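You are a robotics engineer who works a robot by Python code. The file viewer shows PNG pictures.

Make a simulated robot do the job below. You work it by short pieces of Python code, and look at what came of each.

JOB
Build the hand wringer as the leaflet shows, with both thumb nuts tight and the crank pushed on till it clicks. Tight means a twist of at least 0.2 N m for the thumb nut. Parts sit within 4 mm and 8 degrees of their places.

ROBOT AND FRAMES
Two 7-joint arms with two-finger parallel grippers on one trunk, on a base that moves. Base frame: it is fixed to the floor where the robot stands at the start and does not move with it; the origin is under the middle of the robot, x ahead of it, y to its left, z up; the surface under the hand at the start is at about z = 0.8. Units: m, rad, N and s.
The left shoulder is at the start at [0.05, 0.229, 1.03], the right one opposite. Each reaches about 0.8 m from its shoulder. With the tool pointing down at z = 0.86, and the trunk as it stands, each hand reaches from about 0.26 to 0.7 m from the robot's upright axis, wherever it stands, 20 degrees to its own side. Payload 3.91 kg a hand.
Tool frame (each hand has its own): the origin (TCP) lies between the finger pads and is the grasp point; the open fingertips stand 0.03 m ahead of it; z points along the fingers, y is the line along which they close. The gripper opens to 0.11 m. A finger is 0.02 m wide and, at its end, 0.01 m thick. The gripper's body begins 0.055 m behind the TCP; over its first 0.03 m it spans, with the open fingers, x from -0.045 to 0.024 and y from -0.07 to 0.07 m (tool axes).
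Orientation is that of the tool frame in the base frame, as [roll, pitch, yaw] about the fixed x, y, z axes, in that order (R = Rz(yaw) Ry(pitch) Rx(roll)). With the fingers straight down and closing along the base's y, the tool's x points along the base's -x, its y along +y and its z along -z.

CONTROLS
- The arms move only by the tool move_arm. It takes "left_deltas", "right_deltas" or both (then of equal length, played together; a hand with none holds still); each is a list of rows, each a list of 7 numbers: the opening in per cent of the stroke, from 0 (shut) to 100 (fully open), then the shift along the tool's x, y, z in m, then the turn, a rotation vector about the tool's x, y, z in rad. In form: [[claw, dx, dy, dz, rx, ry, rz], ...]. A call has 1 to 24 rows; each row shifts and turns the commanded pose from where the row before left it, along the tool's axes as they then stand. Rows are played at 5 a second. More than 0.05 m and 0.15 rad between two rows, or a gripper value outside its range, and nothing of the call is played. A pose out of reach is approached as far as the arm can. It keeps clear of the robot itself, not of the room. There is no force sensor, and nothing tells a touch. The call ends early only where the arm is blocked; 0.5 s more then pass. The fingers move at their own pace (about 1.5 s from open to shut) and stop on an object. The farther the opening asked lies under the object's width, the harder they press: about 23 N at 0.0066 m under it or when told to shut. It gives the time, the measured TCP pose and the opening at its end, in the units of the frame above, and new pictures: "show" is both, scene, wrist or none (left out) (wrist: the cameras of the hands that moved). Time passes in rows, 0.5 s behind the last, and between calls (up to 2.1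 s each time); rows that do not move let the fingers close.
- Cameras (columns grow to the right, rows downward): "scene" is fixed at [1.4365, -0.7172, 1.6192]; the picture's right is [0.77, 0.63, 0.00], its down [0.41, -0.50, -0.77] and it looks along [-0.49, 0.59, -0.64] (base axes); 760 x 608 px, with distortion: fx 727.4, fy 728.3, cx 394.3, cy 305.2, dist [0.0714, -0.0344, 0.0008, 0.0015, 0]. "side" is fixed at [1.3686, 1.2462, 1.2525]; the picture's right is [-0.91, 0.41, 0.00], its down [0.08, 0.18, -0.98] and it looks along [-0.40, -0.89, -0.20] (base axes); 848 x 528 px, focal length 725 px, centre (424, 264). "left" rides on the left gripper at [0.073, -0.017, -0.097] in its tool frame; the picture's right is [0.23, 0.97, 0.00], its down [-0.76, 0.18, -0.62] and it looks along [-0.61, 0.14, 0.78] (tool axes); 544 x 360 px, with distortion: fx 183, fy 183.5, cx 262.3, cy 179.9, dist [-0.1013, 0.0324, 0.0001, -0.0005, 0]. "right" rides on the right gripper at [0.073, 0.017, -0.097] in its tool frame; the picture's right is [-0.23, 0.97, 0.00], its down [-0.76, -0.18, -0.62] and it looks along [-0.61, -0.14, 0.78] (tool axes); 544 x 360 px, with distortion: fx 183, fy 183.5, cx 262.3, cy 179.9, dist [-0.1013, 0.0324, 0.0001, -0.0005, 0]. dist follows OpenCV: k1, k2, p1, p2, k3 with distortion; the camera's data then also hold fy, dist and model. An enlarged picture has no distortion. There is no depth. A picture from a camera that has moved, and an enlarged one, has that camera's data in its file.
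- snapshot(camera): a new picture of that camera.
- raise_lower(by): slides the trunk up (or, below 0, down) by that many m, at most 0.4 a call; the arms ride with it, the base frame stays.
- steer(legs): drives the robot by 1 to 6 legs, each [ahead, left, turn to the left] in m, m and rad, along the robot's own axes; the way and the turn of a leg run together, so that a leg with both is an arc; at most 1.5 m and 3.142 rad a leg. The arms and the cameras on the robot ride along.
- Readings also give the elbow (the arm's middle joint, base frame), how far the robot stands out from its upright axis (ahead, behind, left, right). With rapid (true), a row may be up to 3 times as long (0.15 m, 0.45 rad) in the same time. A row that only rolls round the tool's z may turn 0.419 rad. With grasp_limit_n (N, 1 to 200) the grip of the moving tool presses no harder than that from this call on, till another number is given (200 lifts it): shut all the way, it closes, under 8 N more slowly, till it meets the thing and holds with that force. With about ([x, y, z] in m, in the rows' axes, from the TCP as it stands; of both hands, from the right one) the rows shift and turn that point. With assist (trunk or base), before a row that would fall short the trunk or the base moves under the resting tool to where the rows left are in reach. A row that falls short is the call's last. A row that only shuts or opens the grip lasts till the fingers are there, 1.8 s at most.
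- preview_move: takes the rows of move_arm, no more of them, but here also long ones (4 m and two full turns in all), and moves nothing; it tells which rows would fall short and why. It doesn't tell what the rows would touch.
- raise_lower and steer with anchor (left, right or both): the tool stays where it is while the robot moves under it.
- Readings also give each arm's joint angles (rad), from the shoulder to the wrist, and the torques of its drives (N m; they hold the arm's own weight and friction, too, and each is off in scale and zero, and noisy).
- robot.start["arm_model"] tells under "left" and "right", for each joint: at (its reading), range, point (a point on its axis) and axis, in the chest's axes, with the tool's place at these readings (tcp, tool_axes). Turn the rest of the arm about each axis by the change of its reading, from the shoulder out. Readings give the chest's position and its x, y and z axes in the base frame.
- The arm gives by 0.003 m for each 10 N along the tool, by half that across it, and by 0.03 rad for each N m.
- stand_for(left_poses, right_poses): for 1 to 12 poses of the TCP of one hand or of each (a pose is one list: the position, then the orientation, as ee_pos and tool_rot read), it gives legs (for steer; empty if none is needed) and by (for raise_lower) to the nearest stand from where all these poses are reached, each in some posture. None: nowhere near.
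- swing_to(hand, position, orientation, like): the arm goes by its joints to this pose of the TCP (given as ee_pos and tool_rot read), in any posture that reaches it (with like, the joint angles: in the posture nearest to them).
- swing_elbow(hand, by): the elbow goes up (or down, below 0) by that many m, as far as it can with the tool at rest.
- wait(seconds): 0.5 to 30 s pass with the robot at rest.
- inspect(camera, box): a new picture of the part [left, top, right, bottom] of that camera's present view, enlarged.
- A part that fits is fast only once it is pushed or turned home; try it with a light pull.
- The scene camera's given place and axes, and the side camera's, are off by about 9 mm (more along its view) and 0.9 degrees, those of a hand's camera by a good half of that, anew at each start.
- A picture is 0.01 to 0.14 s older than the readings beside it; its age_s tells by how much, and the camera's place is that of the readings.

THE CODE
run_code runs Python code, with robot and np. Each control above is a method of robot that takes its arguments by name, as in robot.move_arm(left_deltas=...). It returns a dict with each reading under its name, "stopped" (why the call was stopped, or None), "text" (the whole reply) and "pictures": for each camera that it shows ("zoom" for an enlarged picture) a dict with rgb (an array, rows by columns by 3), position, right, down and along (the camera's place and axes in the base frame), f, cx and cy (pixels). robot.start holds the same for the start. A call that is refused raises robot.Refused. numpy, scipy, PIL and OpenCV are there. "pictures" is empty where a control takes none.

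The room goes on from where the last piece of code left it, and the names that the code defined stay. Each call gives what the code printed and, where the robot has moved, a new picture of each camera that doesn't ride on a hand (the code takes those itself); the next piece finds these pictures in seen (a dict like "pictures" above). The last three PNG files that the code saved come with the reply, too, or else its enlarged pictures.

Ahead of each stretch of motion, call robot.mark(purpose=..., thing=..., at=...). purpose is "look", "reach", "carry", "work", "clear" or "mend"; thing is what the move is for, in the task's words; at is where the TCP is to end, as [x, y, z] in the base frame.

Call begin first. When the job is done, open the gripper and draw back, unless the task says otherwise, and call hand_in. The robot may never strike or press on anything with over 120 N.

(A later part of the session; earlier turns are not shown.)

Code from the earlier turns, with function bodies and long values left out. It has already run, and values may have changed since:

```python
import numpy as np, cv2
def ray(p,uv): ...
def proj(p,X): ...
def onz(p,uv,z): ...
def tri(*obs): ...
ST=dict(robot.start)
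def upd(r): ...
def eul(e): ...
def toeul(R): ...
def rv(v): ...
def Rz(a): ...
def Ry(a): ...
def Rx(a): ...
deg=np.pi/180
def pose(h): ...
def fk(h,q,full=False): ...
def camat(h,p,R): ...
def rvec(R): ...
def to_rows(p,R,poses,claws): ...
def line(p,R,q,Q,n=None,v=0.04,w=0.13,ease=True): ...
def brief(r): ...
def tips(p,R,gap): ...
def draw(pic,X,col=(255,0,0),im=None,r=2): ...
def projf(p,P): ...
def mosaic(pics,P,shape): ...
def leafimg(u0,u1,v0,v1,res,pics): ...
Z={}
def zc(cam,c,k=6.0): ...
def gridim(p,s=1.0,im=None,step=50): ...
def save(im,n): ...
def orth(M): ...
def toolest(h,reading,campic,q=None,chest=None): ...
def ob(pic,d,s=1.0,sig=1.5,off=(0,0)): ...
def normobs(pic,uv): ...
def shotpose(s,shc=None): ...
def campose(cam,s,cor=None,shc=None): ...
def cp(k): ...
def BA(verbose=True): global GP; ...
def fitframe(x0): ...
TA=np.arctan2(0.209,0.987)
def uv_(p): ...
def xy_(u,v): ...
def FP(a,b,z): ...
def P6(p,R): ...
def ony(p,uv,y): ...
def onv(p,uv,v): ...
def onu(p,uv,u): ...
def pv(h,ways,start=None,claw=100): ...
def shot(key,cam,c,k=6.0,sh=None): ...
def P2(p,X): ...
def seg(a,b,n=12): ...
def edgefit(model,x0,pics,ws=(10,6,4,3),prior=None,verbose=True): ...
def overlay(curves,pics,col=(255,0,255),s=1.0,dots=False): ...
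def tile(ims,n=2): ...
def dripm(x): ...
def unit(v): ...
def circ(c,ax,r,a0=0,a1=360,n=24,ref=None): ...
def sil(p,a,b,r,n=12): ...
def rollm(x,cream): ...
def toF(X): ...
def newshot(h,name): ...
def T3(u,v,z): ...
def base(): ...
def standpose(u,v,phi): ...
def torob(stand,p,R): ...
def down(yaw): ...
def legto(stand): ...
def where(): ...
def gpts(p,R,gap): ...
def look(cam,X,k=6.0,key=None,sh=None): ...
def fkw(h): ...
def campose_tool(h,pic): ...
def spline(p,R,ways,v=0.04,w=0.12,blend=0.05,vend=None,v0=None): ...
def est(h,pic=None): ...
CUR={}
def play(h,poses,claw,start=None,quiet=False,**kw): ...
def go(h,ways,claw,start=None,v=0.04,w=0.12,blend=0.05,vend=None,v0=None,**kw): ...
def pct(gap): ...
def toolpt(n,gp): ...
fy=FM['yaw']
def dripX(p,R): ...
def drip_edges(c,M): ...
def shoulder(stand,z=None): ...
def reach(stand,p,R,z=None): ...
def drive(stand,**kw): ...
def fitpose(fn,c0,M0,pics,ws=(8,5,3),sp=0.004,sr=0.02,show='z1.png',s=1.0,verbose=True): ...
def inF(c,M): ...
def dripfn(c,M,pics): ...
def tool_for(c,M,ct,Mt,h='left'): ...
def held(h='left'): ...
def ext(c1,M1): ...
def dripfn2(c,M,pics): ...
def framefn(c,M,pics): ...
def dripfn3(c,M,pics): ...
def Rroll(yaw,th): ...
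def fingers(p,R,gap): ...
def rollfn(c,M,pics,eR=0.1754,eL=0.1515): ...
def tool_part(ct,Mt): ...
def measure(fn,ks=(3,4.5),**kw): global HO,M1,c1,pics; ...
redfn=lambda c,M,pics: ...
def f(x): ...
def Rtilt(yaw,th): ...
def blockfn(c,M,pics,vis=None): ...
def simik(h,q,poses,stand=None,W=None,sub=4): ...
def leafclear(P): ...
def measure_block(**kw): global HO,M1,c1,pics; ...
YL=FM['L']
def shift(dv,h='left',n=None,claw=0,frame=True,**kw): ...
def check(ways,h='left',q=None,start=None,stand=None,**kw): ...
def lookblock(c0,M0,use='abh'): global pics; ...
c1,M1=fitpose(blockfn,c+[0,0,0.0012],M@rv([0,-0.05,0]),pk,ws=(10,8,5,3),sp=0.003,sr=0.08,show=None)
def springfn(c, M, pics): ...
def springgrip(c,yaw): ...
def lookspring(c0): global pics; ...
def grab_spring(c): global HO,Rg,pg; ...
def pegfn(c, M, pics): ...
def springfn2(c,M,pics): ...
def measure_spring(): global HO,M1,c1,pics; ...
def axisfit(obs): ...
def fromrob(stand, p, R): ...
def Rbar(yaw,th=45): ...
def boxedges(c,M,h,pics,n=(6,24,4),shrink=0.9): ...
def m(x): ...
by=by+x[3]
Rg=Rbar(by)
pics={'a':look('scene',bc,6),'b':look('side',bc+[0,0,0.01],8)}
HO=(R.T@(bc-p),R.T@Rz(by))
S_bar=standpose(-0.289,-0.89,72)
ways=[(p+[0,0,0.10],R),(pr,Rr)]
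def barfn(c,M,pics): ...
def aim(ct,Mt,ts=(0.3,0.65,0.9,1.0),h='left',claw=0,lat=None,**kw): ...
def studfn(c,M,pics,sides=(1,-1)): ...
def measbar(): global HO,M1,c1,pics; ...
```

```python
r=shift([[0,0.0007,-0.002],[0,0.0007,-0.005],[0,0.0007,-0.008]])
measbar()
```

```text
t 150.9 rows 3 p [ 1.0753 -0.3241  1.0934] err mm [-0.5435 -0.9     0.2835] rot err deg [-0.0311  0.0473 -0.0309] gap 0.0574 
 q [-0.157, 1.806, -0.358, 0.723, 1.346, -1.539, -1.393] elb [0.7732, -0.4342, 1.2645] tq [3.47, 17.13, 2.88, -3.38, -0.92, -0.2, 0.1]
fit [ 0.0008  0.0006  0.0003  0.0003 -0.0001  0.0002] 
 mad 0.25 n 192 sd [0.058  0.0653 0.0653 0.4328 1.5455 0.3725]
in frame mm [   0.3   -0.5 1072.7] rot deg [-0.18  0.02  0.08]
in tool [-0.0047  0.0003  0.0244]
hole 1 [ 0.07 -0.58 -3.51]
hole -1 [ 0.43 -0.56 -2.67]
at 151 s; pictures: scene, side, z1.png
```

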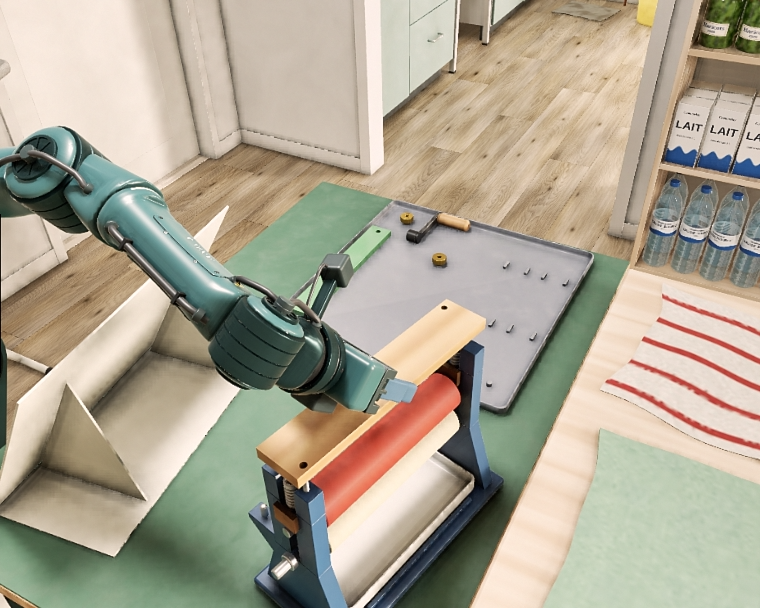

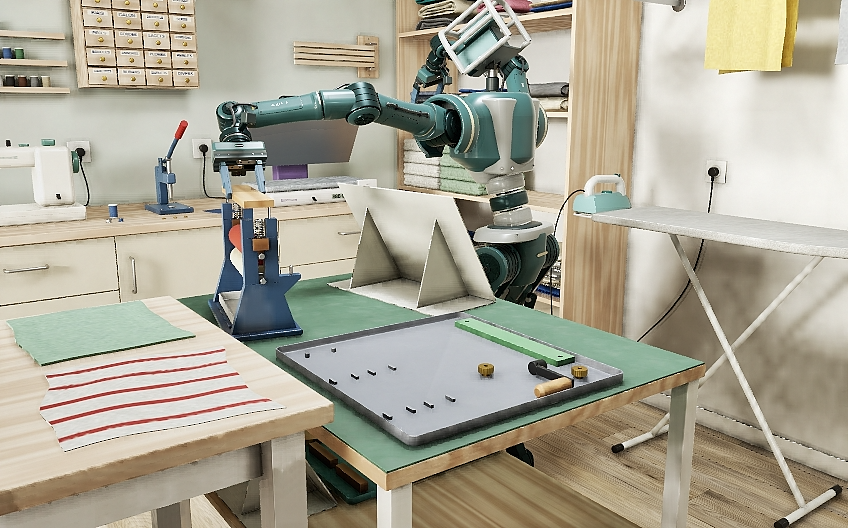

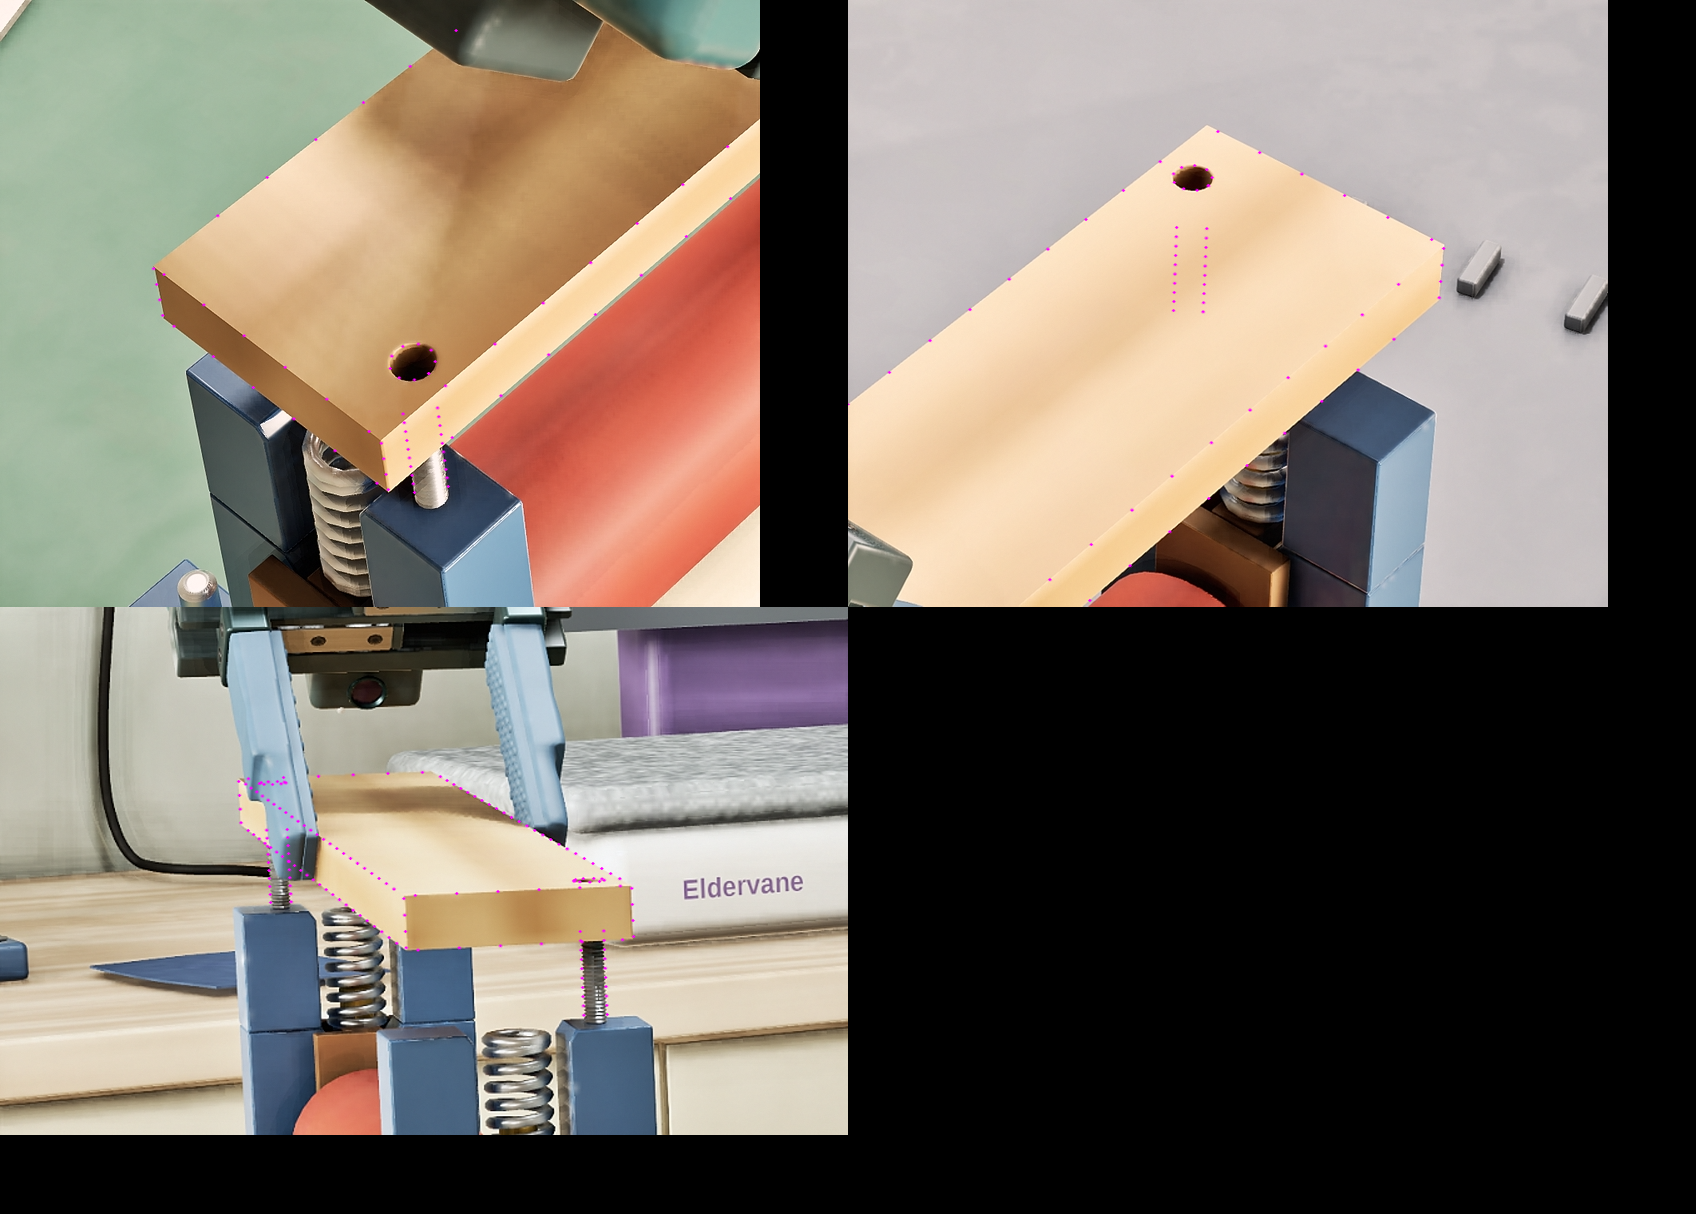

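```python
r=shift([[-0.0002,0.0004,-0.004],[-0.0002,0.0004,-0.010],[-0.0002,0.0004,-0.016],[-0.0002,0.0004,-0.021],[-0.0002,0.0004,-0.0243]])
measbar()
```

```text
t 152.3 rows 5 p [ 1.0741 -0.3227  1.071 ] err mm [-1.0774  1.0126  1.9387] rot err deg [0.1755 0.0048 0.0653] gap 0.0574 
 q [-0.154, 1.772, -0.374, 0.738, 1.328, -1.515, -1.358] elb [0.7745, -0.4311, 1.2491] tq [4.07, 17.09, 2.27, -2.99, -0.81, -0.16, 0.04]
fit [ 0.0006 -0.     -0.0013 -0.0019 -0.0011 -0.0009] 
 mad 0.27 n 194 sd [0.057  0.072  0.067  0.4712 1.6213 0.3806]
in frame mm [  -0.5    0.9 1049.1] rot deg [-0.12 -0.03  0.09]
in tool [-0.0056  0.0009  0.0253]
hole 1 [ -0.72   0.87 -27.01]
hole -1 [ -0.31   0.89 -26.44]
at 152 s; pictures: scene, side, z1.png
```

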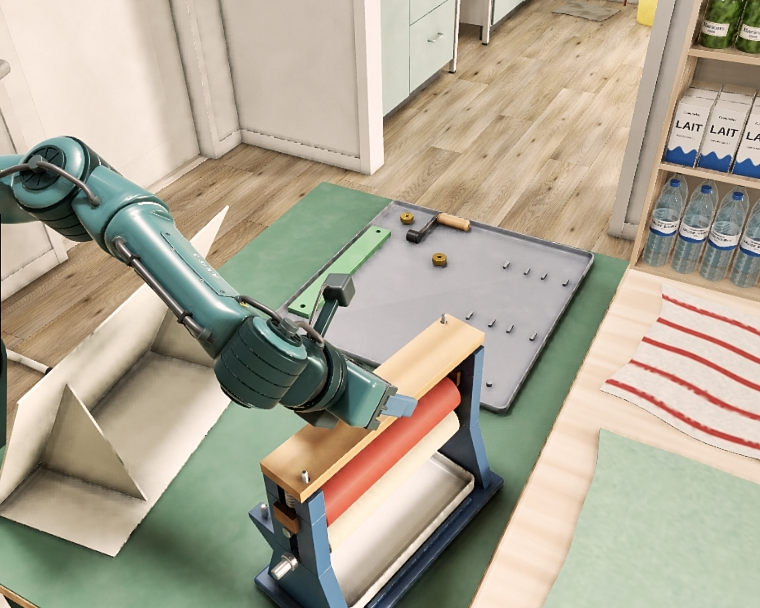

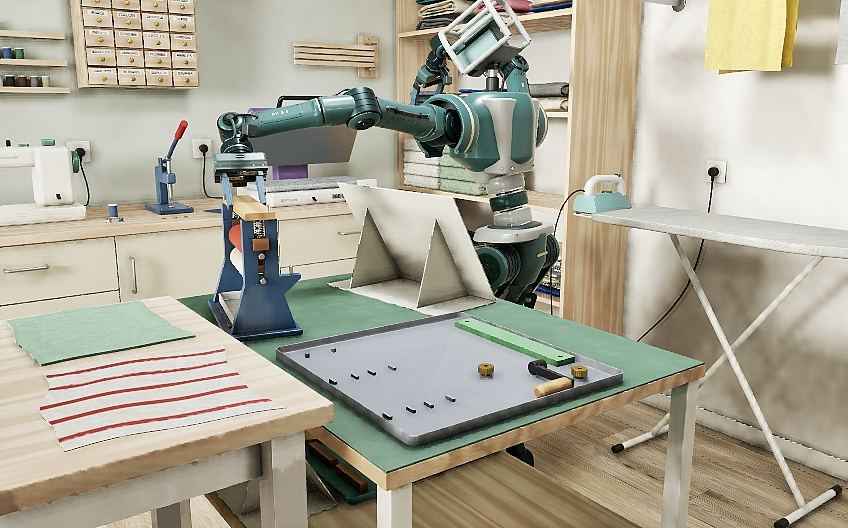

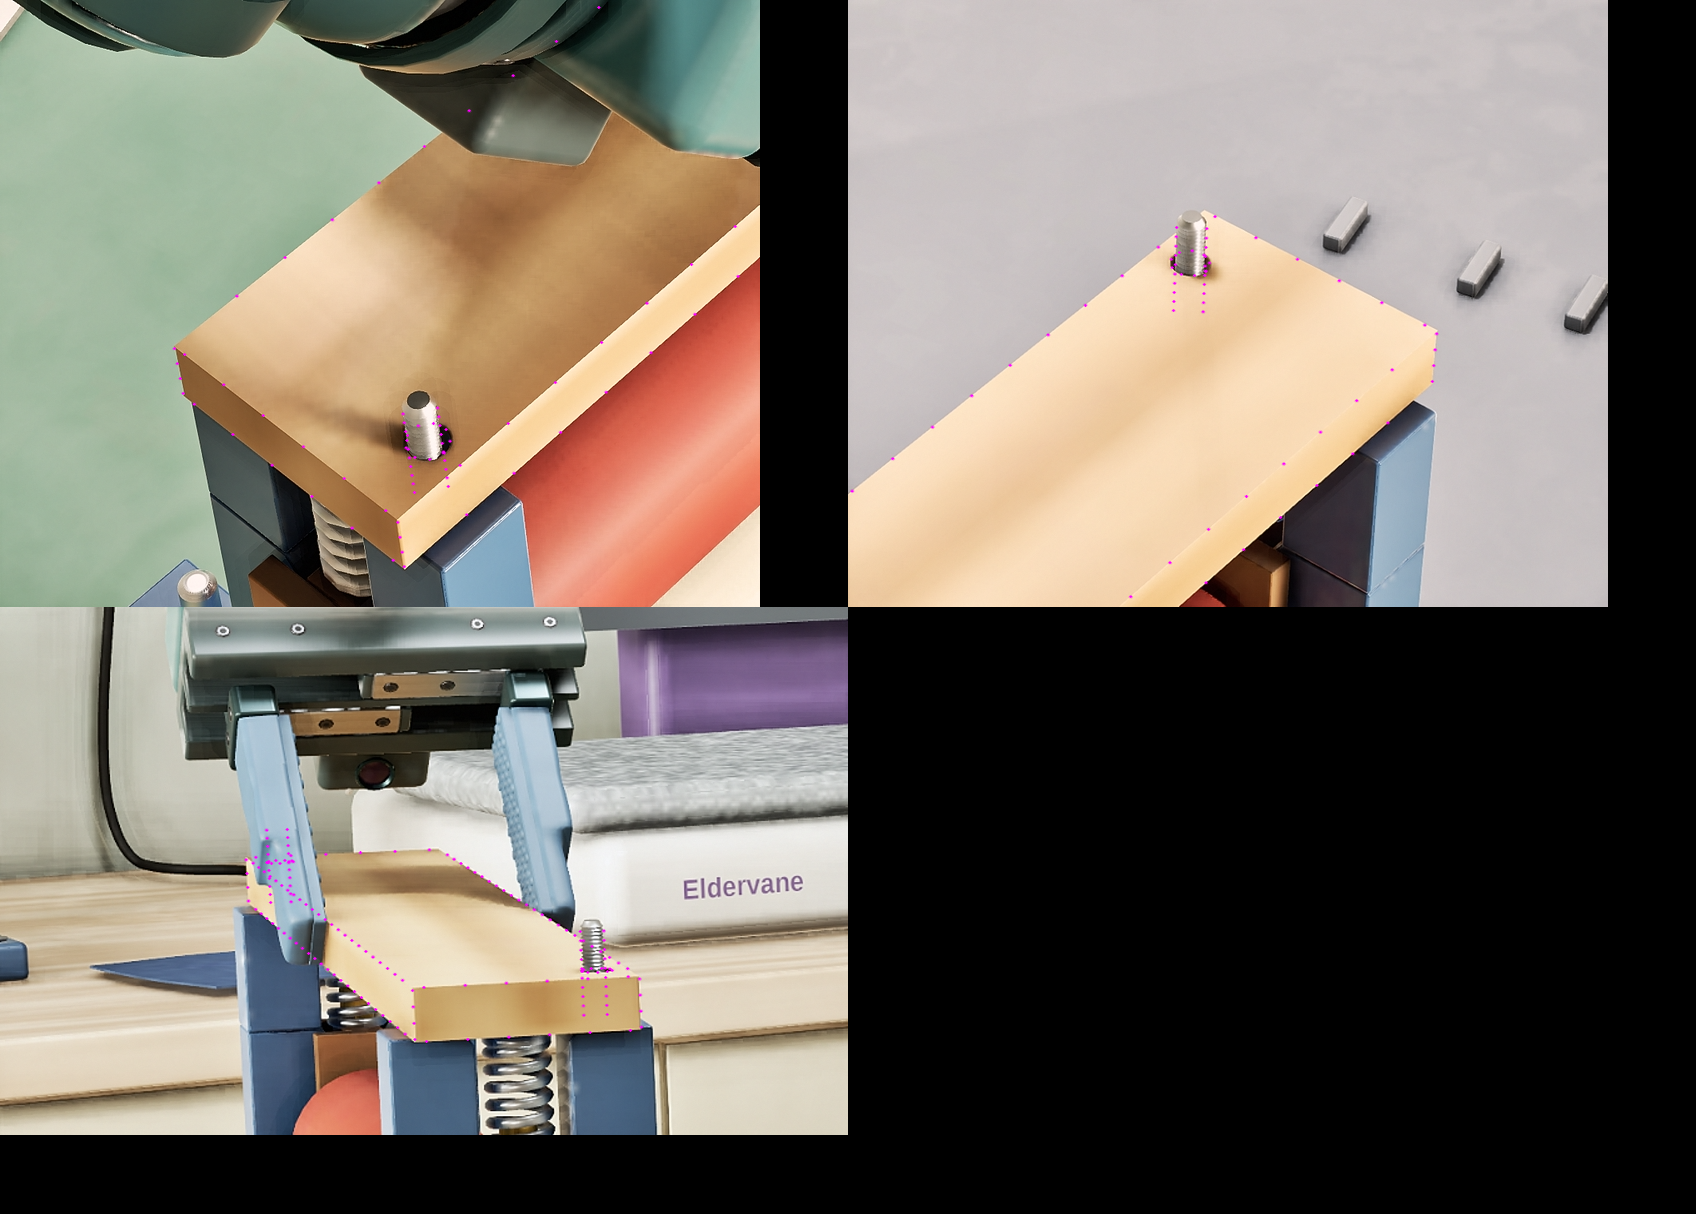

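```python
pr_,Rr_=est('right');print(pr_,Rr_, ST['right_joint angles'],ST['right_elbow'])
im=Z[CUR['right']+'_full']['rgb']
save(cv2.resize(im,None,fx=2.5,fy=2.5,interpolation=cv2.INTER_CUBIC),'z1.png')
n2=np.array([0.7772,0.2028,0.812]);n1=np.array([0.6372,0.2784,0.812])
pics={'a':look('scene',n2,16),'b':look('side',n2,20),'c':look('scene',n1,16),'d':look('side',n1,20)}
save(tile([p['rgb'] for p in pics.values()]),'z2.png')
```

```text
[ 0.2927 -1.1062  1.2998] [[-0.395   0.9186 -0.0106]
 [ 0.7376  0.3102 -0.5998]
 [-0.5477 -0.2447 -0.8001]] [2.496, 0.759, -1.791, 1.95, -1.452, 1.791, -1.97] [-0.0004, -1.0178, 1.3897]
at 152 s; pictures: z1.png, z2.png
```

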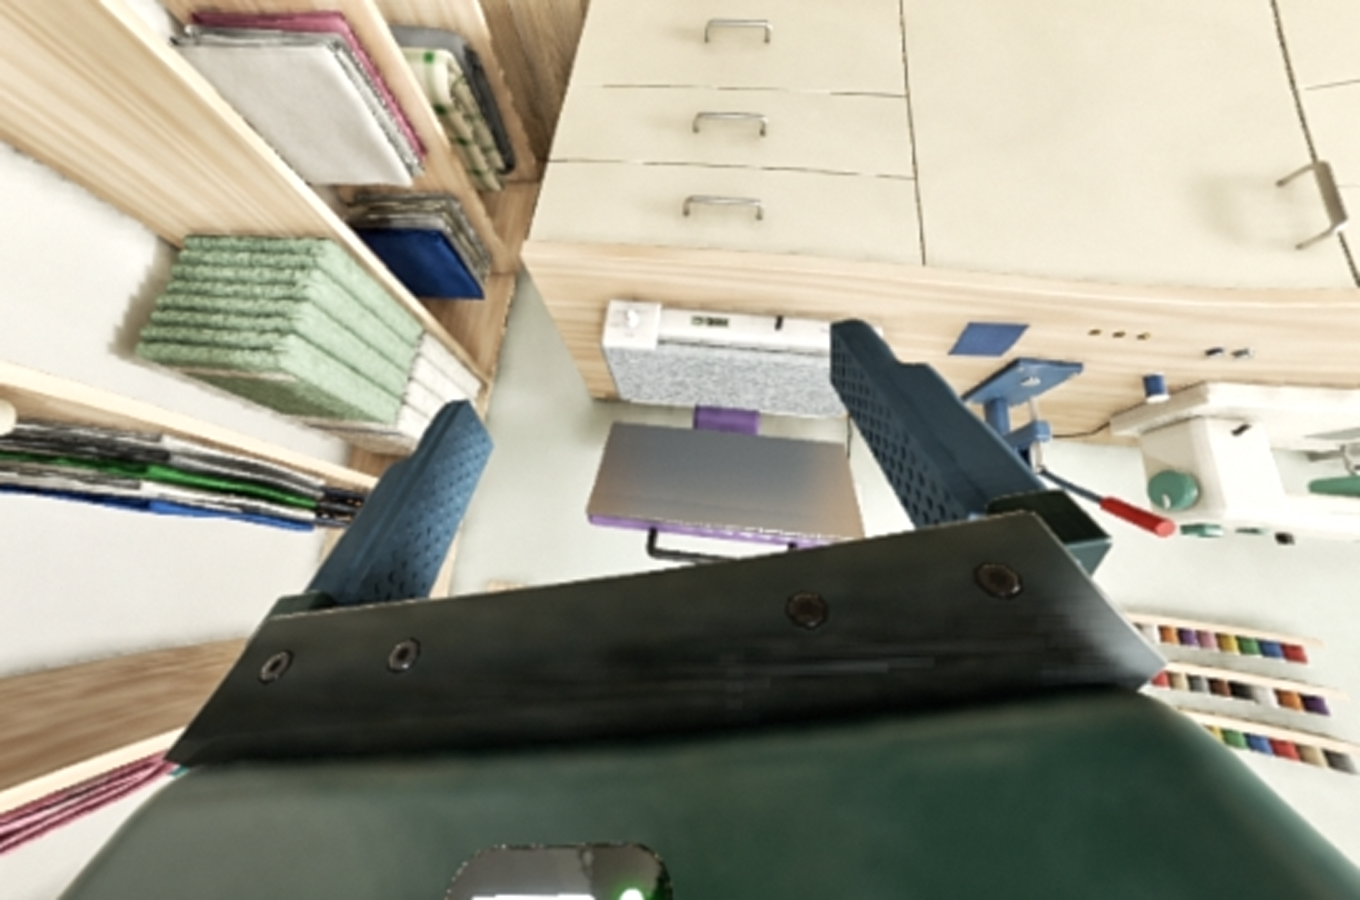

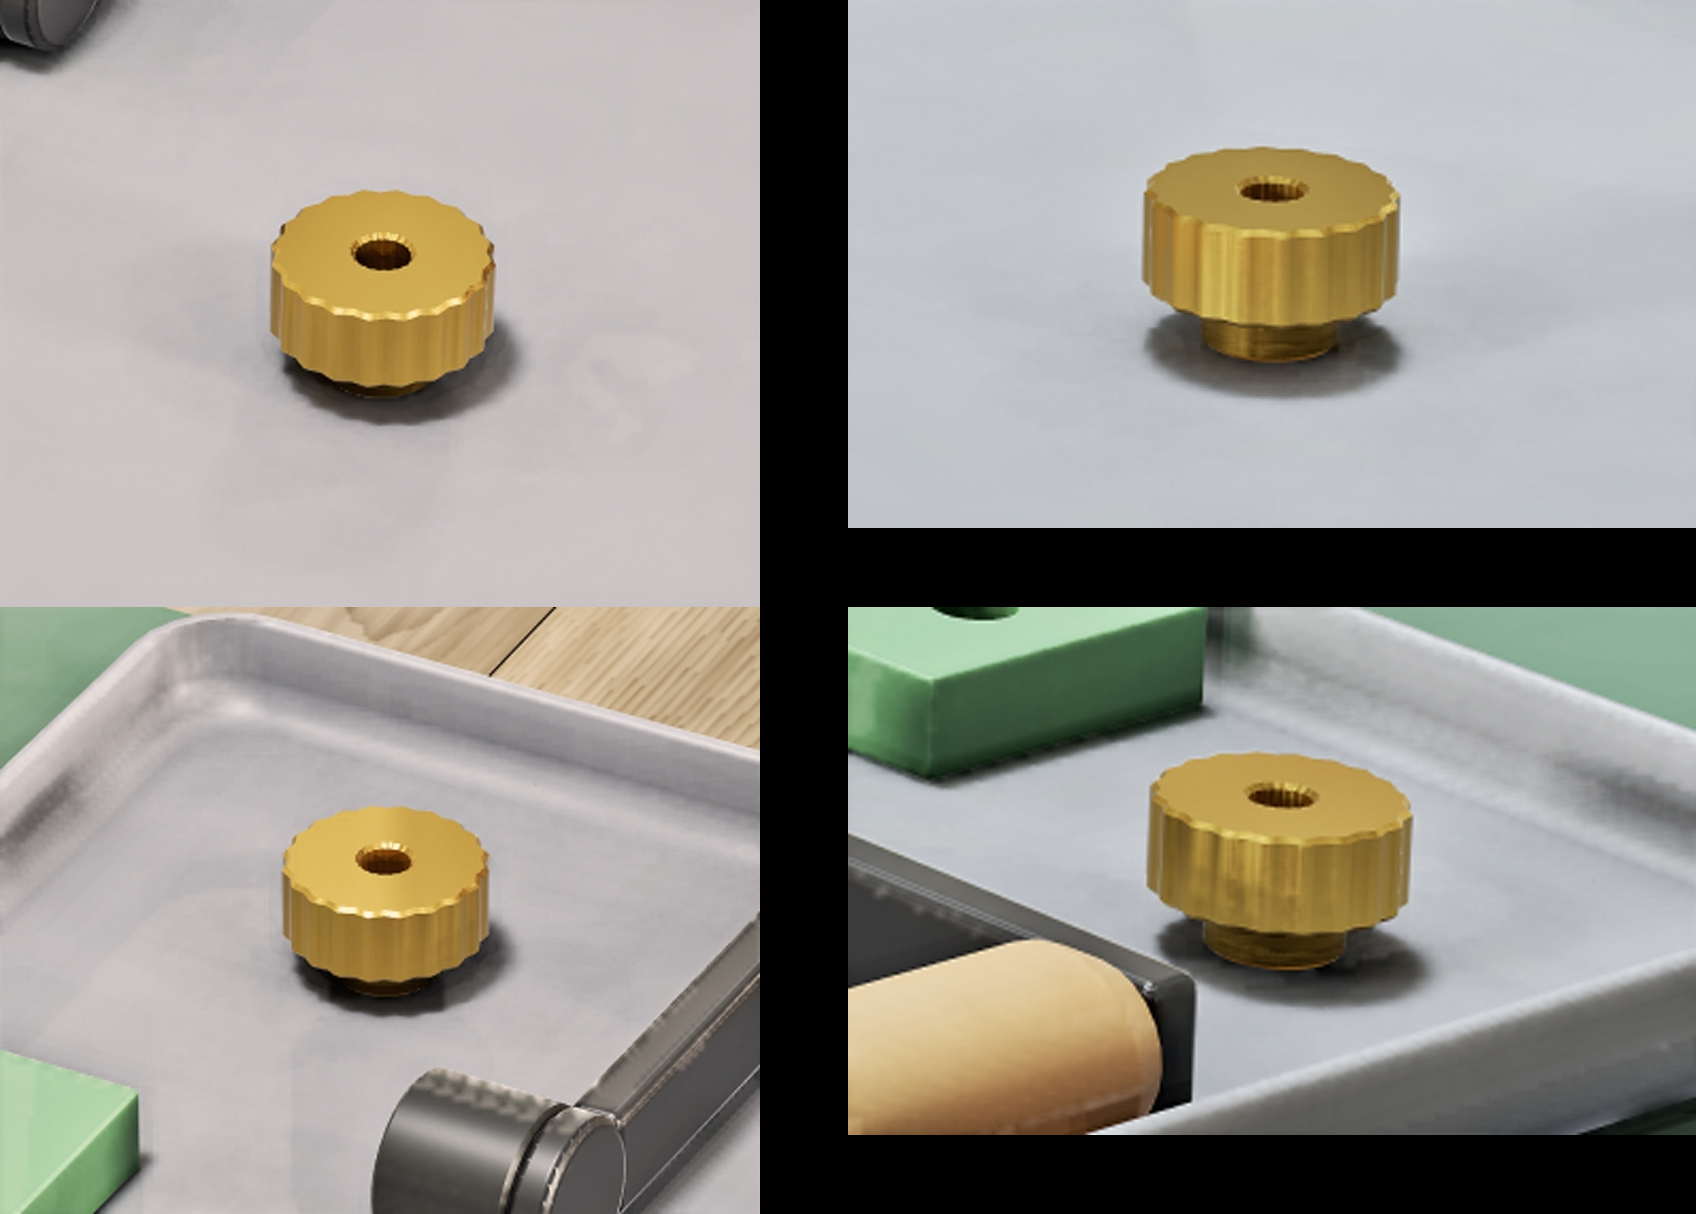

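```python
PR=Z[CUR['right']+'_full'];D0=cp('D0')
X,e=tri((PR,np.array([1155,385])/2.5),(D0,(113,213)));print(X,e)
X2,e=tri((PR,np.array([1168,527])/2.5),(D0,(183,122)));print(X2,e)
zc_=X[2]-0.025
for uv in [(525,243),(925,262),(1360,288)]: 
    a=onz(PR,np.array(uv)/2.5,zc_);print(a,uv_(a))
for uv in [(0,245),(200,220)]: print(onz(D0,uv,zc_))
# shelf front edge
for z in (0.9,1.0): print([onz(PR,np.array(uv)/2.5,z).round(2) for uv in [(487,385),(100,0)]])
ND=dict(r=0.014,h=0.012,rn=0.0075,hn=0.005)
def nutfn(c,M,pics,ND=ND,neck=True):
    # c = centre of the neck's underside
    o=[];z=M[:,2]
    for k,P in pics.items():
        top=c+z*(ND['hn']+ND['h']);bot=c+z*ND['hn'];ref=np.array(P['position'])-c
        o.append((k,circ(top,z,ND['r']-0.0003,110,250,12,ref)));o.append((k,circ(top,z,ND['r']-0.0003,-70,70,12,ref)));o.append((k,circ(bot,z,ND['r']-0.0002,-70,70,12,ref)))
        o+=[(k,C) for C in sil(P,bot+z*0.001,top-z*0.001,ND['r'],6)]
        o.append((k,circ(top,z,0.0036,0,330,12,ref)))
        if neck and unit(ref)@z<0.5:
            o.append((k,circ(c,z,ND['rn'],-70,70,8,ref)));o+=[(k,C) for C in sil(P,c+z*0.0003,c+z*0.002,ND['rn'],3)]
    return o
def m(x):
    nd=dict(r=0.014+x[6],h=0.012+x[7],rn=0.0075+x[8],hn=0.005+x[9])
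    return nutfn(np.r_[n2[:2],0.8035]+x[:3],np.eye(3),{k:pics[k] for k in 'ab'},nd)+nutfn(np.r_[n1[:2],0.8035]+x[3:6],np.eye(3),{k:pics[k] for k in 'cd'},nd)
x=edgefit(m,np.zeros(10),pics,ws=(14,9,6,4),prior=lambda x:x/0.002)
save(tile(overlay(m(x),pics,dots=True).values()),'z2.png')
N2=np.r_[n2[:2],0.8035]+x[:3];N1=np.r_[n1[:2],0.8035]+x[3:6];ND.update(r=0.014+x[6],h=0.012+x[7],rn=0.0075+x[8],hn=0.005+x[9]);print(N1,N2,ND)
```

```text
[ 1.3166 -1.6207  0.882 ] [0.0029, 0.0029]
[ 1.0654 -1.4845  1.2044] [0.0015, 0.0015]
[ 0.1004 -1.6191  0.857 ] [-0.6635 -1.8221]
[ 0.6978 -1.4845  0.857 ] [-0.0512 -1.8142]
[ 1.2595 -1.3813  0.857 ] [ 0.5198 -1.8297]
[ 1.6364 -1.1952  0.857 ]
[ 1.0303 -1.4718  0.857 ]
[array([-0.07, -2.18,  0.9 ]), array([-0.23, -1.34,  0.9 ])]
[array([ 0.01, -1.91,  1.  ]), array([-0.11, -1.26,  1.  ])]
fit [ 0.0001  0.0004  0.0002  0.      0.0002  0.0003 -0.0003 -0.002  -0.0001  0.0014] 
 mad 0.85 n 275 sd [0.0303 0.04   0.0736 0.0407 0.0451 0.0744 0.0199 0.049  0.0965 0.0781]
[0.6372 0.2786 0.8038] [0.7773 0.2032 0.8037] {'r': np.float64(0.013727740943206774), 'h': np.float64(0.010031288057191442), 'rn': np.float64(0.007447491727503911), 'hn': np.float64(0.006378592683672073)}
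at 152 s; pictures: z2.png
```

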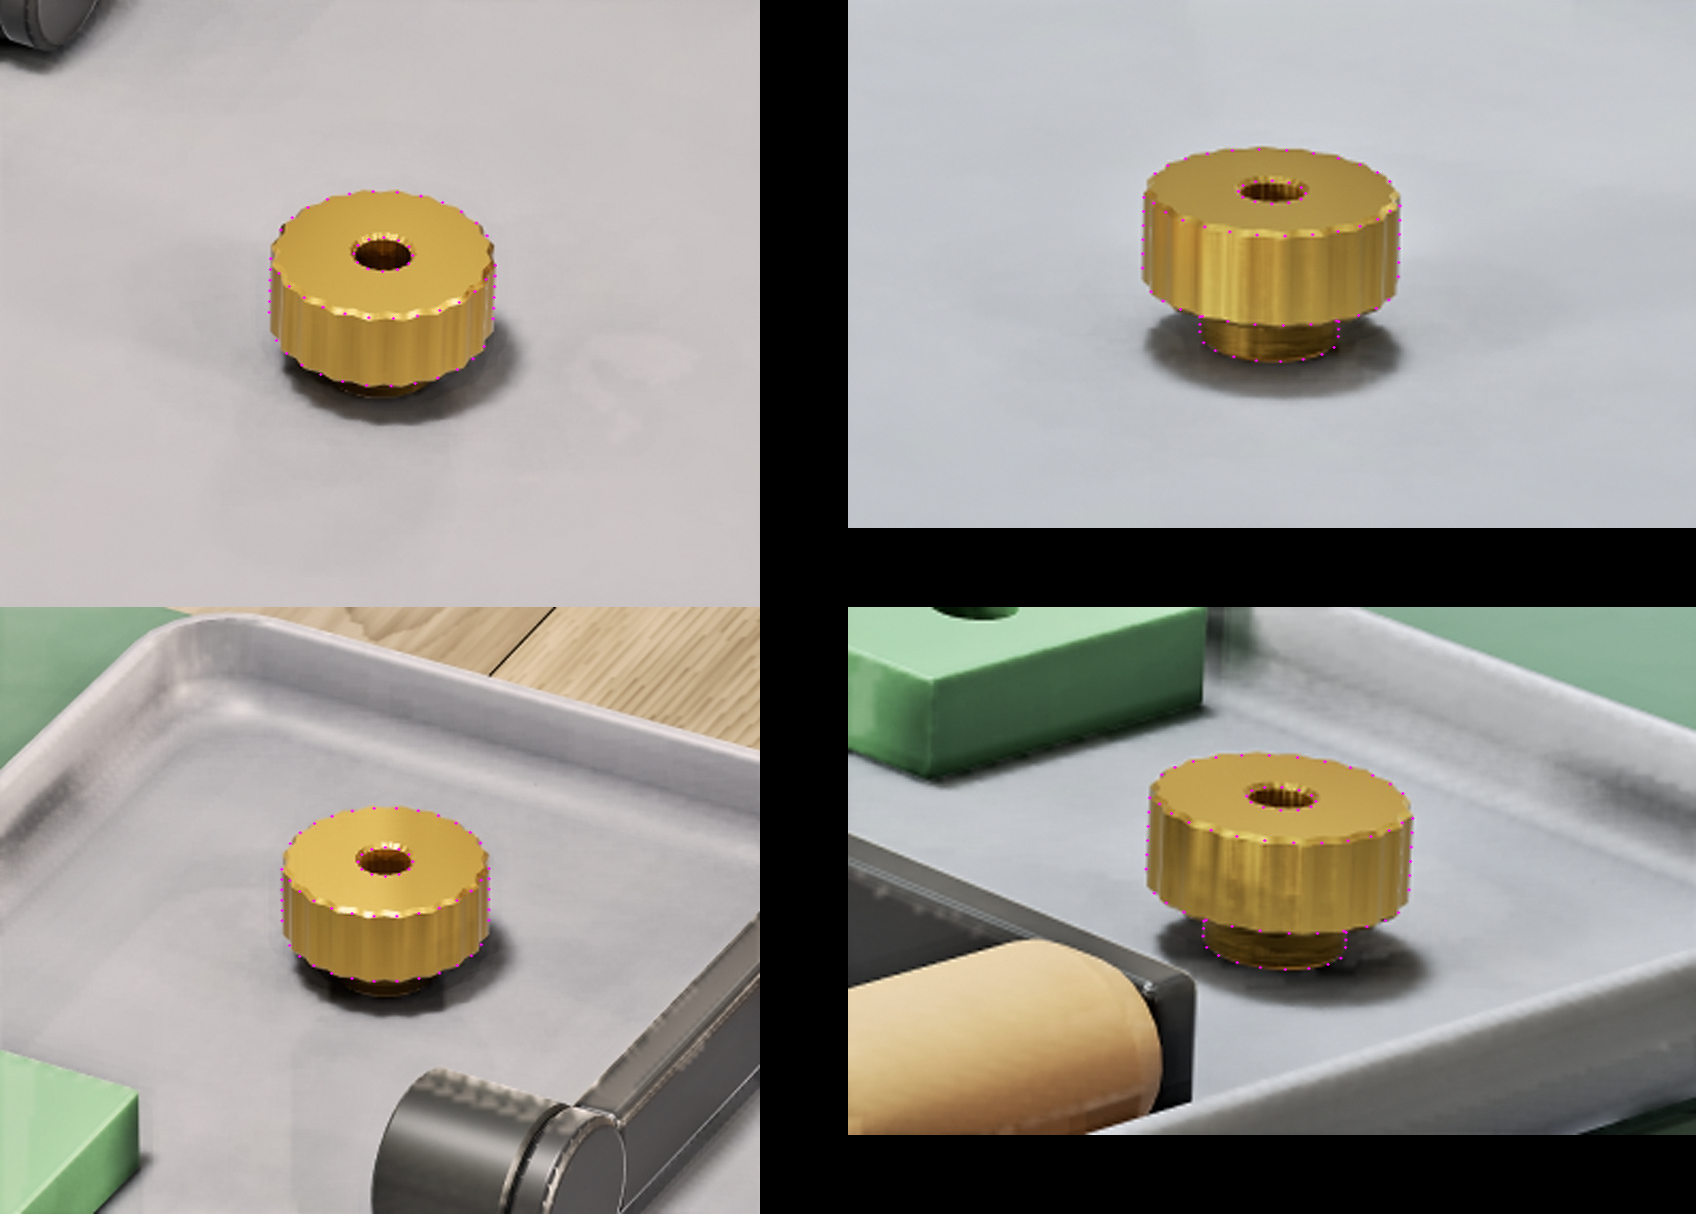

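```python
S_B=standpose(-0.289,-0.555,72)
def nutgrip(N,R,off=(0.002,0,0.024)): return np.array(N)+[0,0,ND['hn']+ND['h']/2]-R@np.array(off)
SL=FP(-0.021,YL,1.0688);SR=FP(0.021,-YL,1.0688)
Rn=Rtilt(TA+45*deg,25);pn=nutgrip(N2,Rn);print(pn,reach(S_B,pn,Rn))
for ps_ in (55,45,0,-45,-55):
    R_=Rtilt(TA-7*deg+ps_*deg,25);print(ps_,reach(S_B,nutgrip(SL,R_),R_))
R_=down(TA);print('nut1',reach(S_B,nutgrip(N1,R_,(0,0,0.022)),R_))
p,R=shotpose(CUR['left'])
up=p+np.array([-0.02,0.0,0.085])
robot.mark(purpose='clear',thing='top bar',at=list(map(float,up.round(3))))
ps=[(p,R)]+spline(p,R,[(p+[0,0,0.03],R),(up,R)],v=0.03,blend=0.02)
r=play('left',ps,pct(0.078))
c,M=FP(0,0,1.0486),Rz(fy)
pics={'a':look('scene',FP(0,-0.125,1.058),5.5),'a2':look('scene',FP(0,0.12,1.058),6),'b':look('side',FP(0,0,1.058),7.5)}
c1,M1=fitpose(barfn,c,M,pics,ws=(12,7,4,3),sr=0.02);inF(c1,M1);BAR=(c1,M1)
```

```text
[0.7727 0.1962 0.8377] 0.507
55 0.591
45 0.578
0 0.549
-45 0.579
-55 0.591
nut1 0.578
t 154.2 rows 5 p [ 1.0542 -0.3234  1.1539] err mm [ 0.1719 -0.7491 -2.125 ] rot err deg [-0.0294 -0.0354 -0.1265] gap 0.0786 
 q [0.101, 1.958, -0.614, 0.874, 1.419, -1.6, -1.393] elb [0.7521, -0.4217, 1.3113] tq [2.66, 15.93, 3.06, -3.58, -0.63, -0.19, 0.08]
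fit [-0.0005  0.0009  0.0004 -0.0011 -0.0006  0.0008] 
 mad 0.23 n 211 sd [0.0484 0.0632 0.0519 0.378  1.4362 0.3419]
in frame mm [  -0.6    0.9 1049. ] rot deg [-0.06 -0.04  0.04]
at 154 s; pictures: scene, side, z1.png
```

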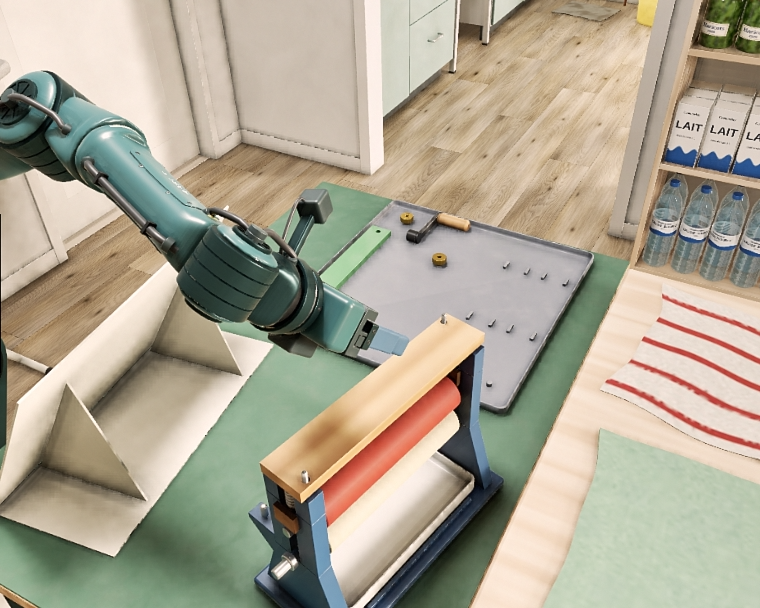

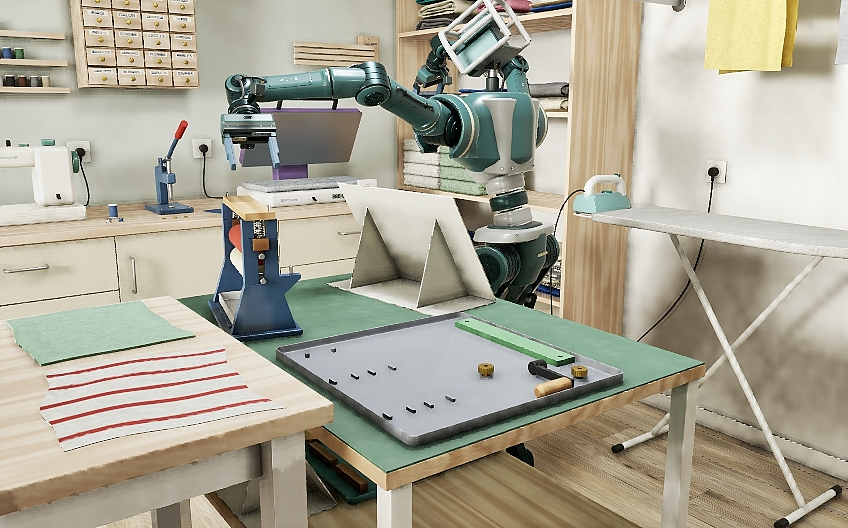

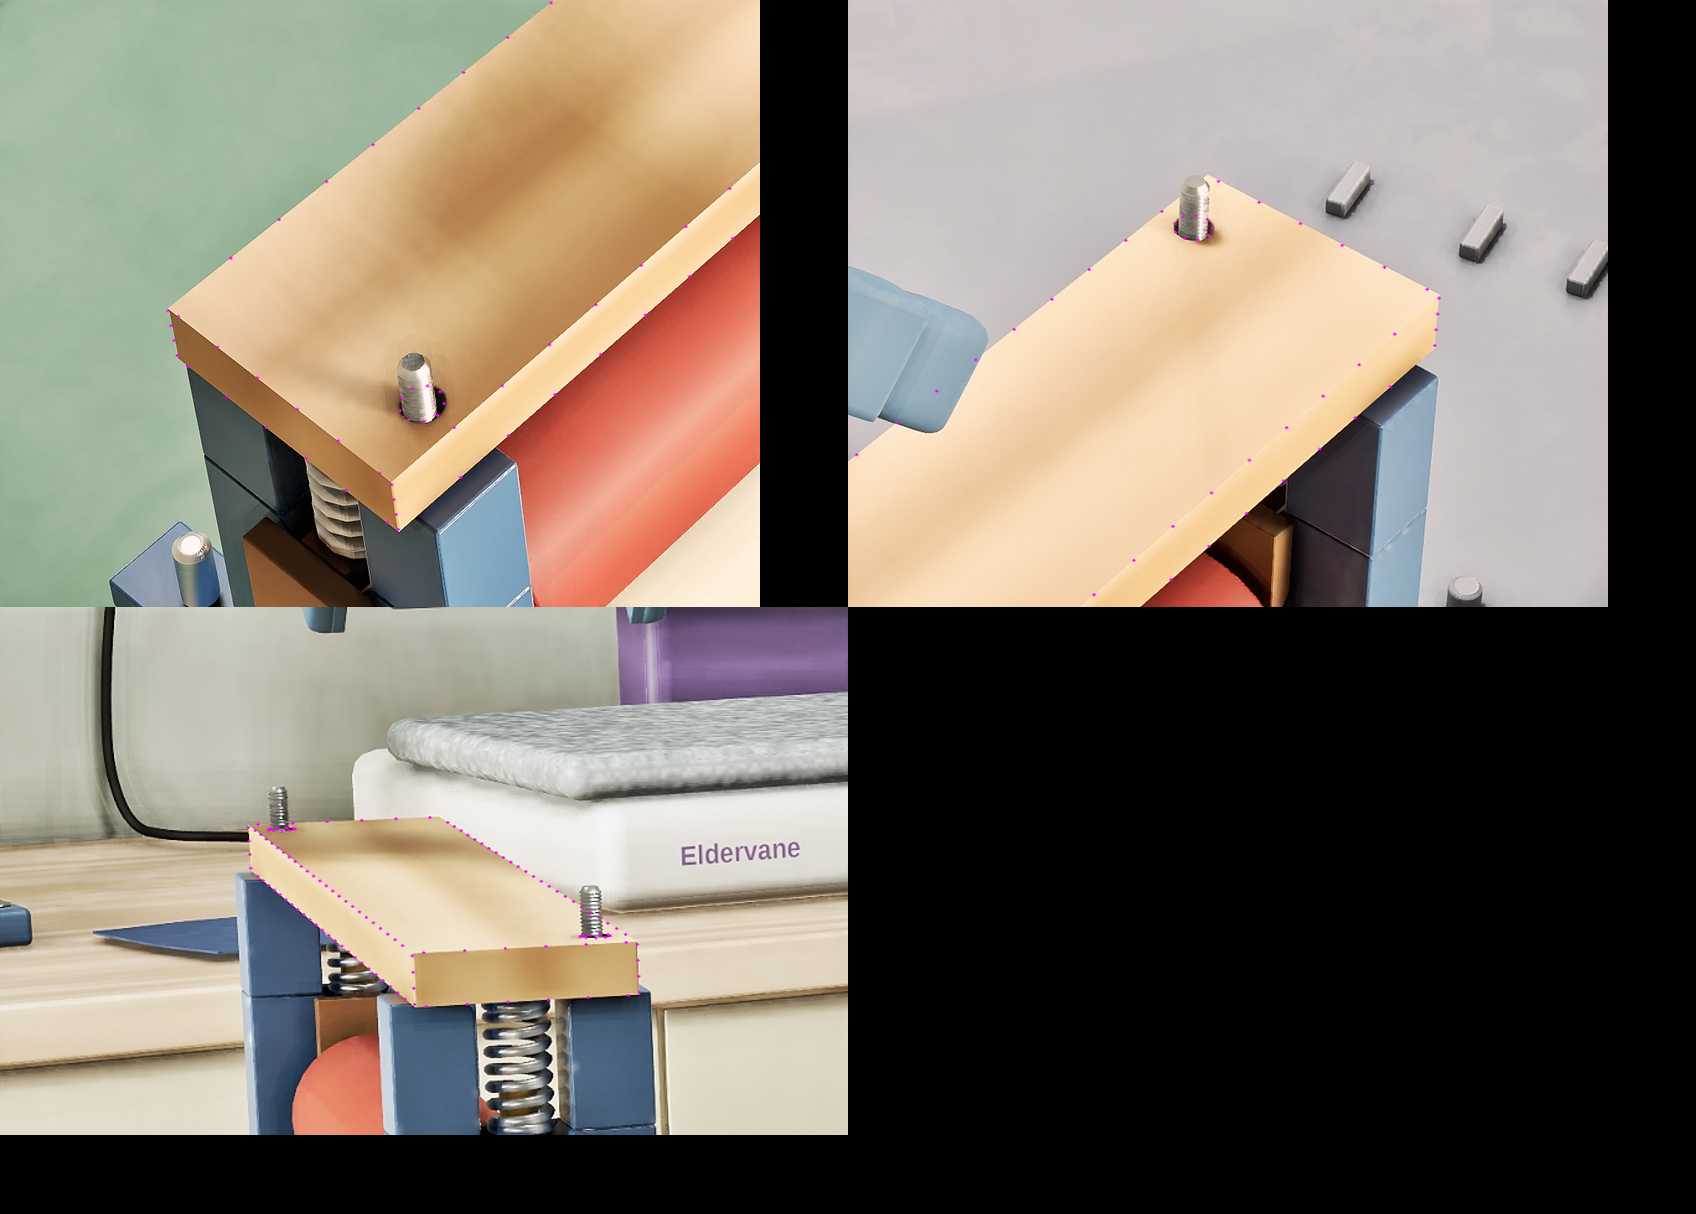

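```python
robot.mark(purpose='reach',thing='thumb nut',at=list(map(float,pn.round(3))))
r=drive(S_B)
ways=[(pn+[0.0,0,0.10]-0.03*Rn[:,2]*[1,1,0],Rn),(pn+[0,0,0.028],Rn)]
o=check(ways,blend=0.05)
R1=Rtilt(TA+43*deg,25);p1=nutgrip(SL,R1)
w2=[(pn+[0,0,0.1],Rn),(p1+[-0.03,0.06,0.04],R1),(p1,R1)]
o2=check(w2,q=o[-1][0],start=ways[-1])
w3=[]
for a in np.linspace(43,-57,11)[1:]:
    R_=Rtilt(TA+a*deg,25);w3.append((nutgrip(SL,R_),R_))
o3=check(w3,q=o2[-1][0],start=w2[-1])
```

```text
steer: None dt 2.6
stand u,v [-0.2913 -0.5542] phi 71.44 z 1.201
leaf clear 0.172 ik err 0.0 limit margin [1.27 0.17 0.24 0.85 1.09 0.41 1.65] end q [ 1.14  2.26 -2.32  1.37  1.62 -0.39  1.27] elbow [0.551 0.048 1.266]
leaf clear 0.154 ik err 0.0 limit margin [0.47 0.18 0.28 0.65 1.01 0.59 1.59] end q [-0.69  2.01  0.1   0.69  1.85 -1.35  1.33] elbow [ 0.716 -0.173  1.293]
leaf clear 0.121 ik err 0.0 limit margin [0.5  0.56 2.06 0.66 1.03 0.64 1.69] end q [ 0.11  1.66  0.02  0.69  1.78 -1.37 -0.64] elbow [ 0.699 -0.086  1.231]
at 157 s; pictures: scene, side
```

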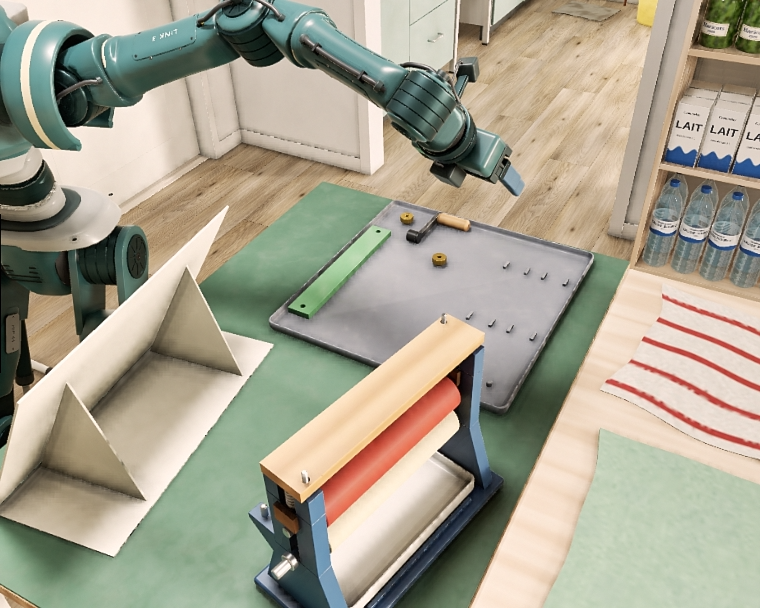

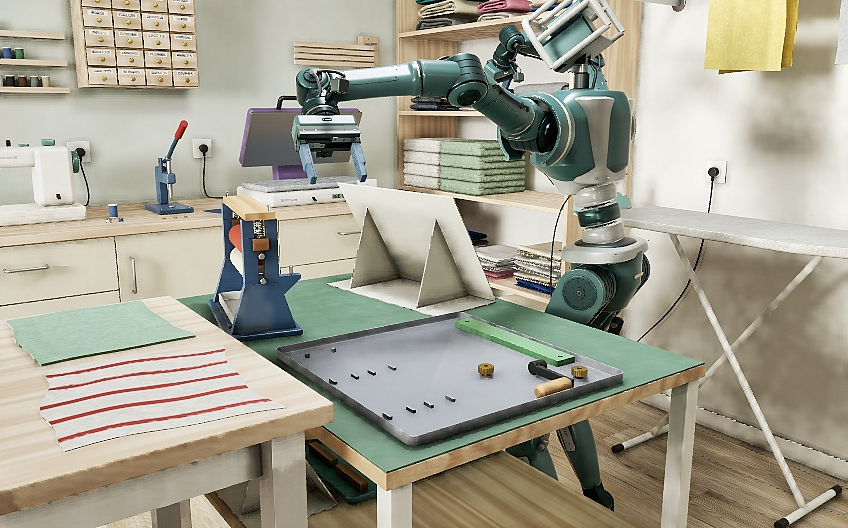

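```python
p,R=shotpose(CUR['left'])
ps=spline(p,R,ways,v=0.04,w=0.14,blend=0.05,vend=[0.7,0.4])
r=play('left',ps,pct(0.046))
p,R=shotpose(CUR['left'])
pics={'a':look('scene',N2+[0,0,0.02],6),'b':look('side',N2+[0,0,0.02],8)}
save(tile(overlay(fingers(p,R,0.046)+nutfn(N2,np.eye(3),pics),pics).values()),'z1.png')
```

```text
t 161.6 rows 22 p [0.7727 0.1967 0.8645] err mm [-0.0453  0.4851 -1.1866] rot err deg [-0.2232  0.1372  0.1006] gap 0.0462 
 q [1.164, 2.269, -2.323, 1.37, 1.613, -0.412, 1.262] elb [0.5453, 0.0508, 1.2639] tq [-7.28, 5.27, 2.97, -3.0, -0.19, 0.1, 0.13]
at 162 s; pictures: scene, side, z1.png
```

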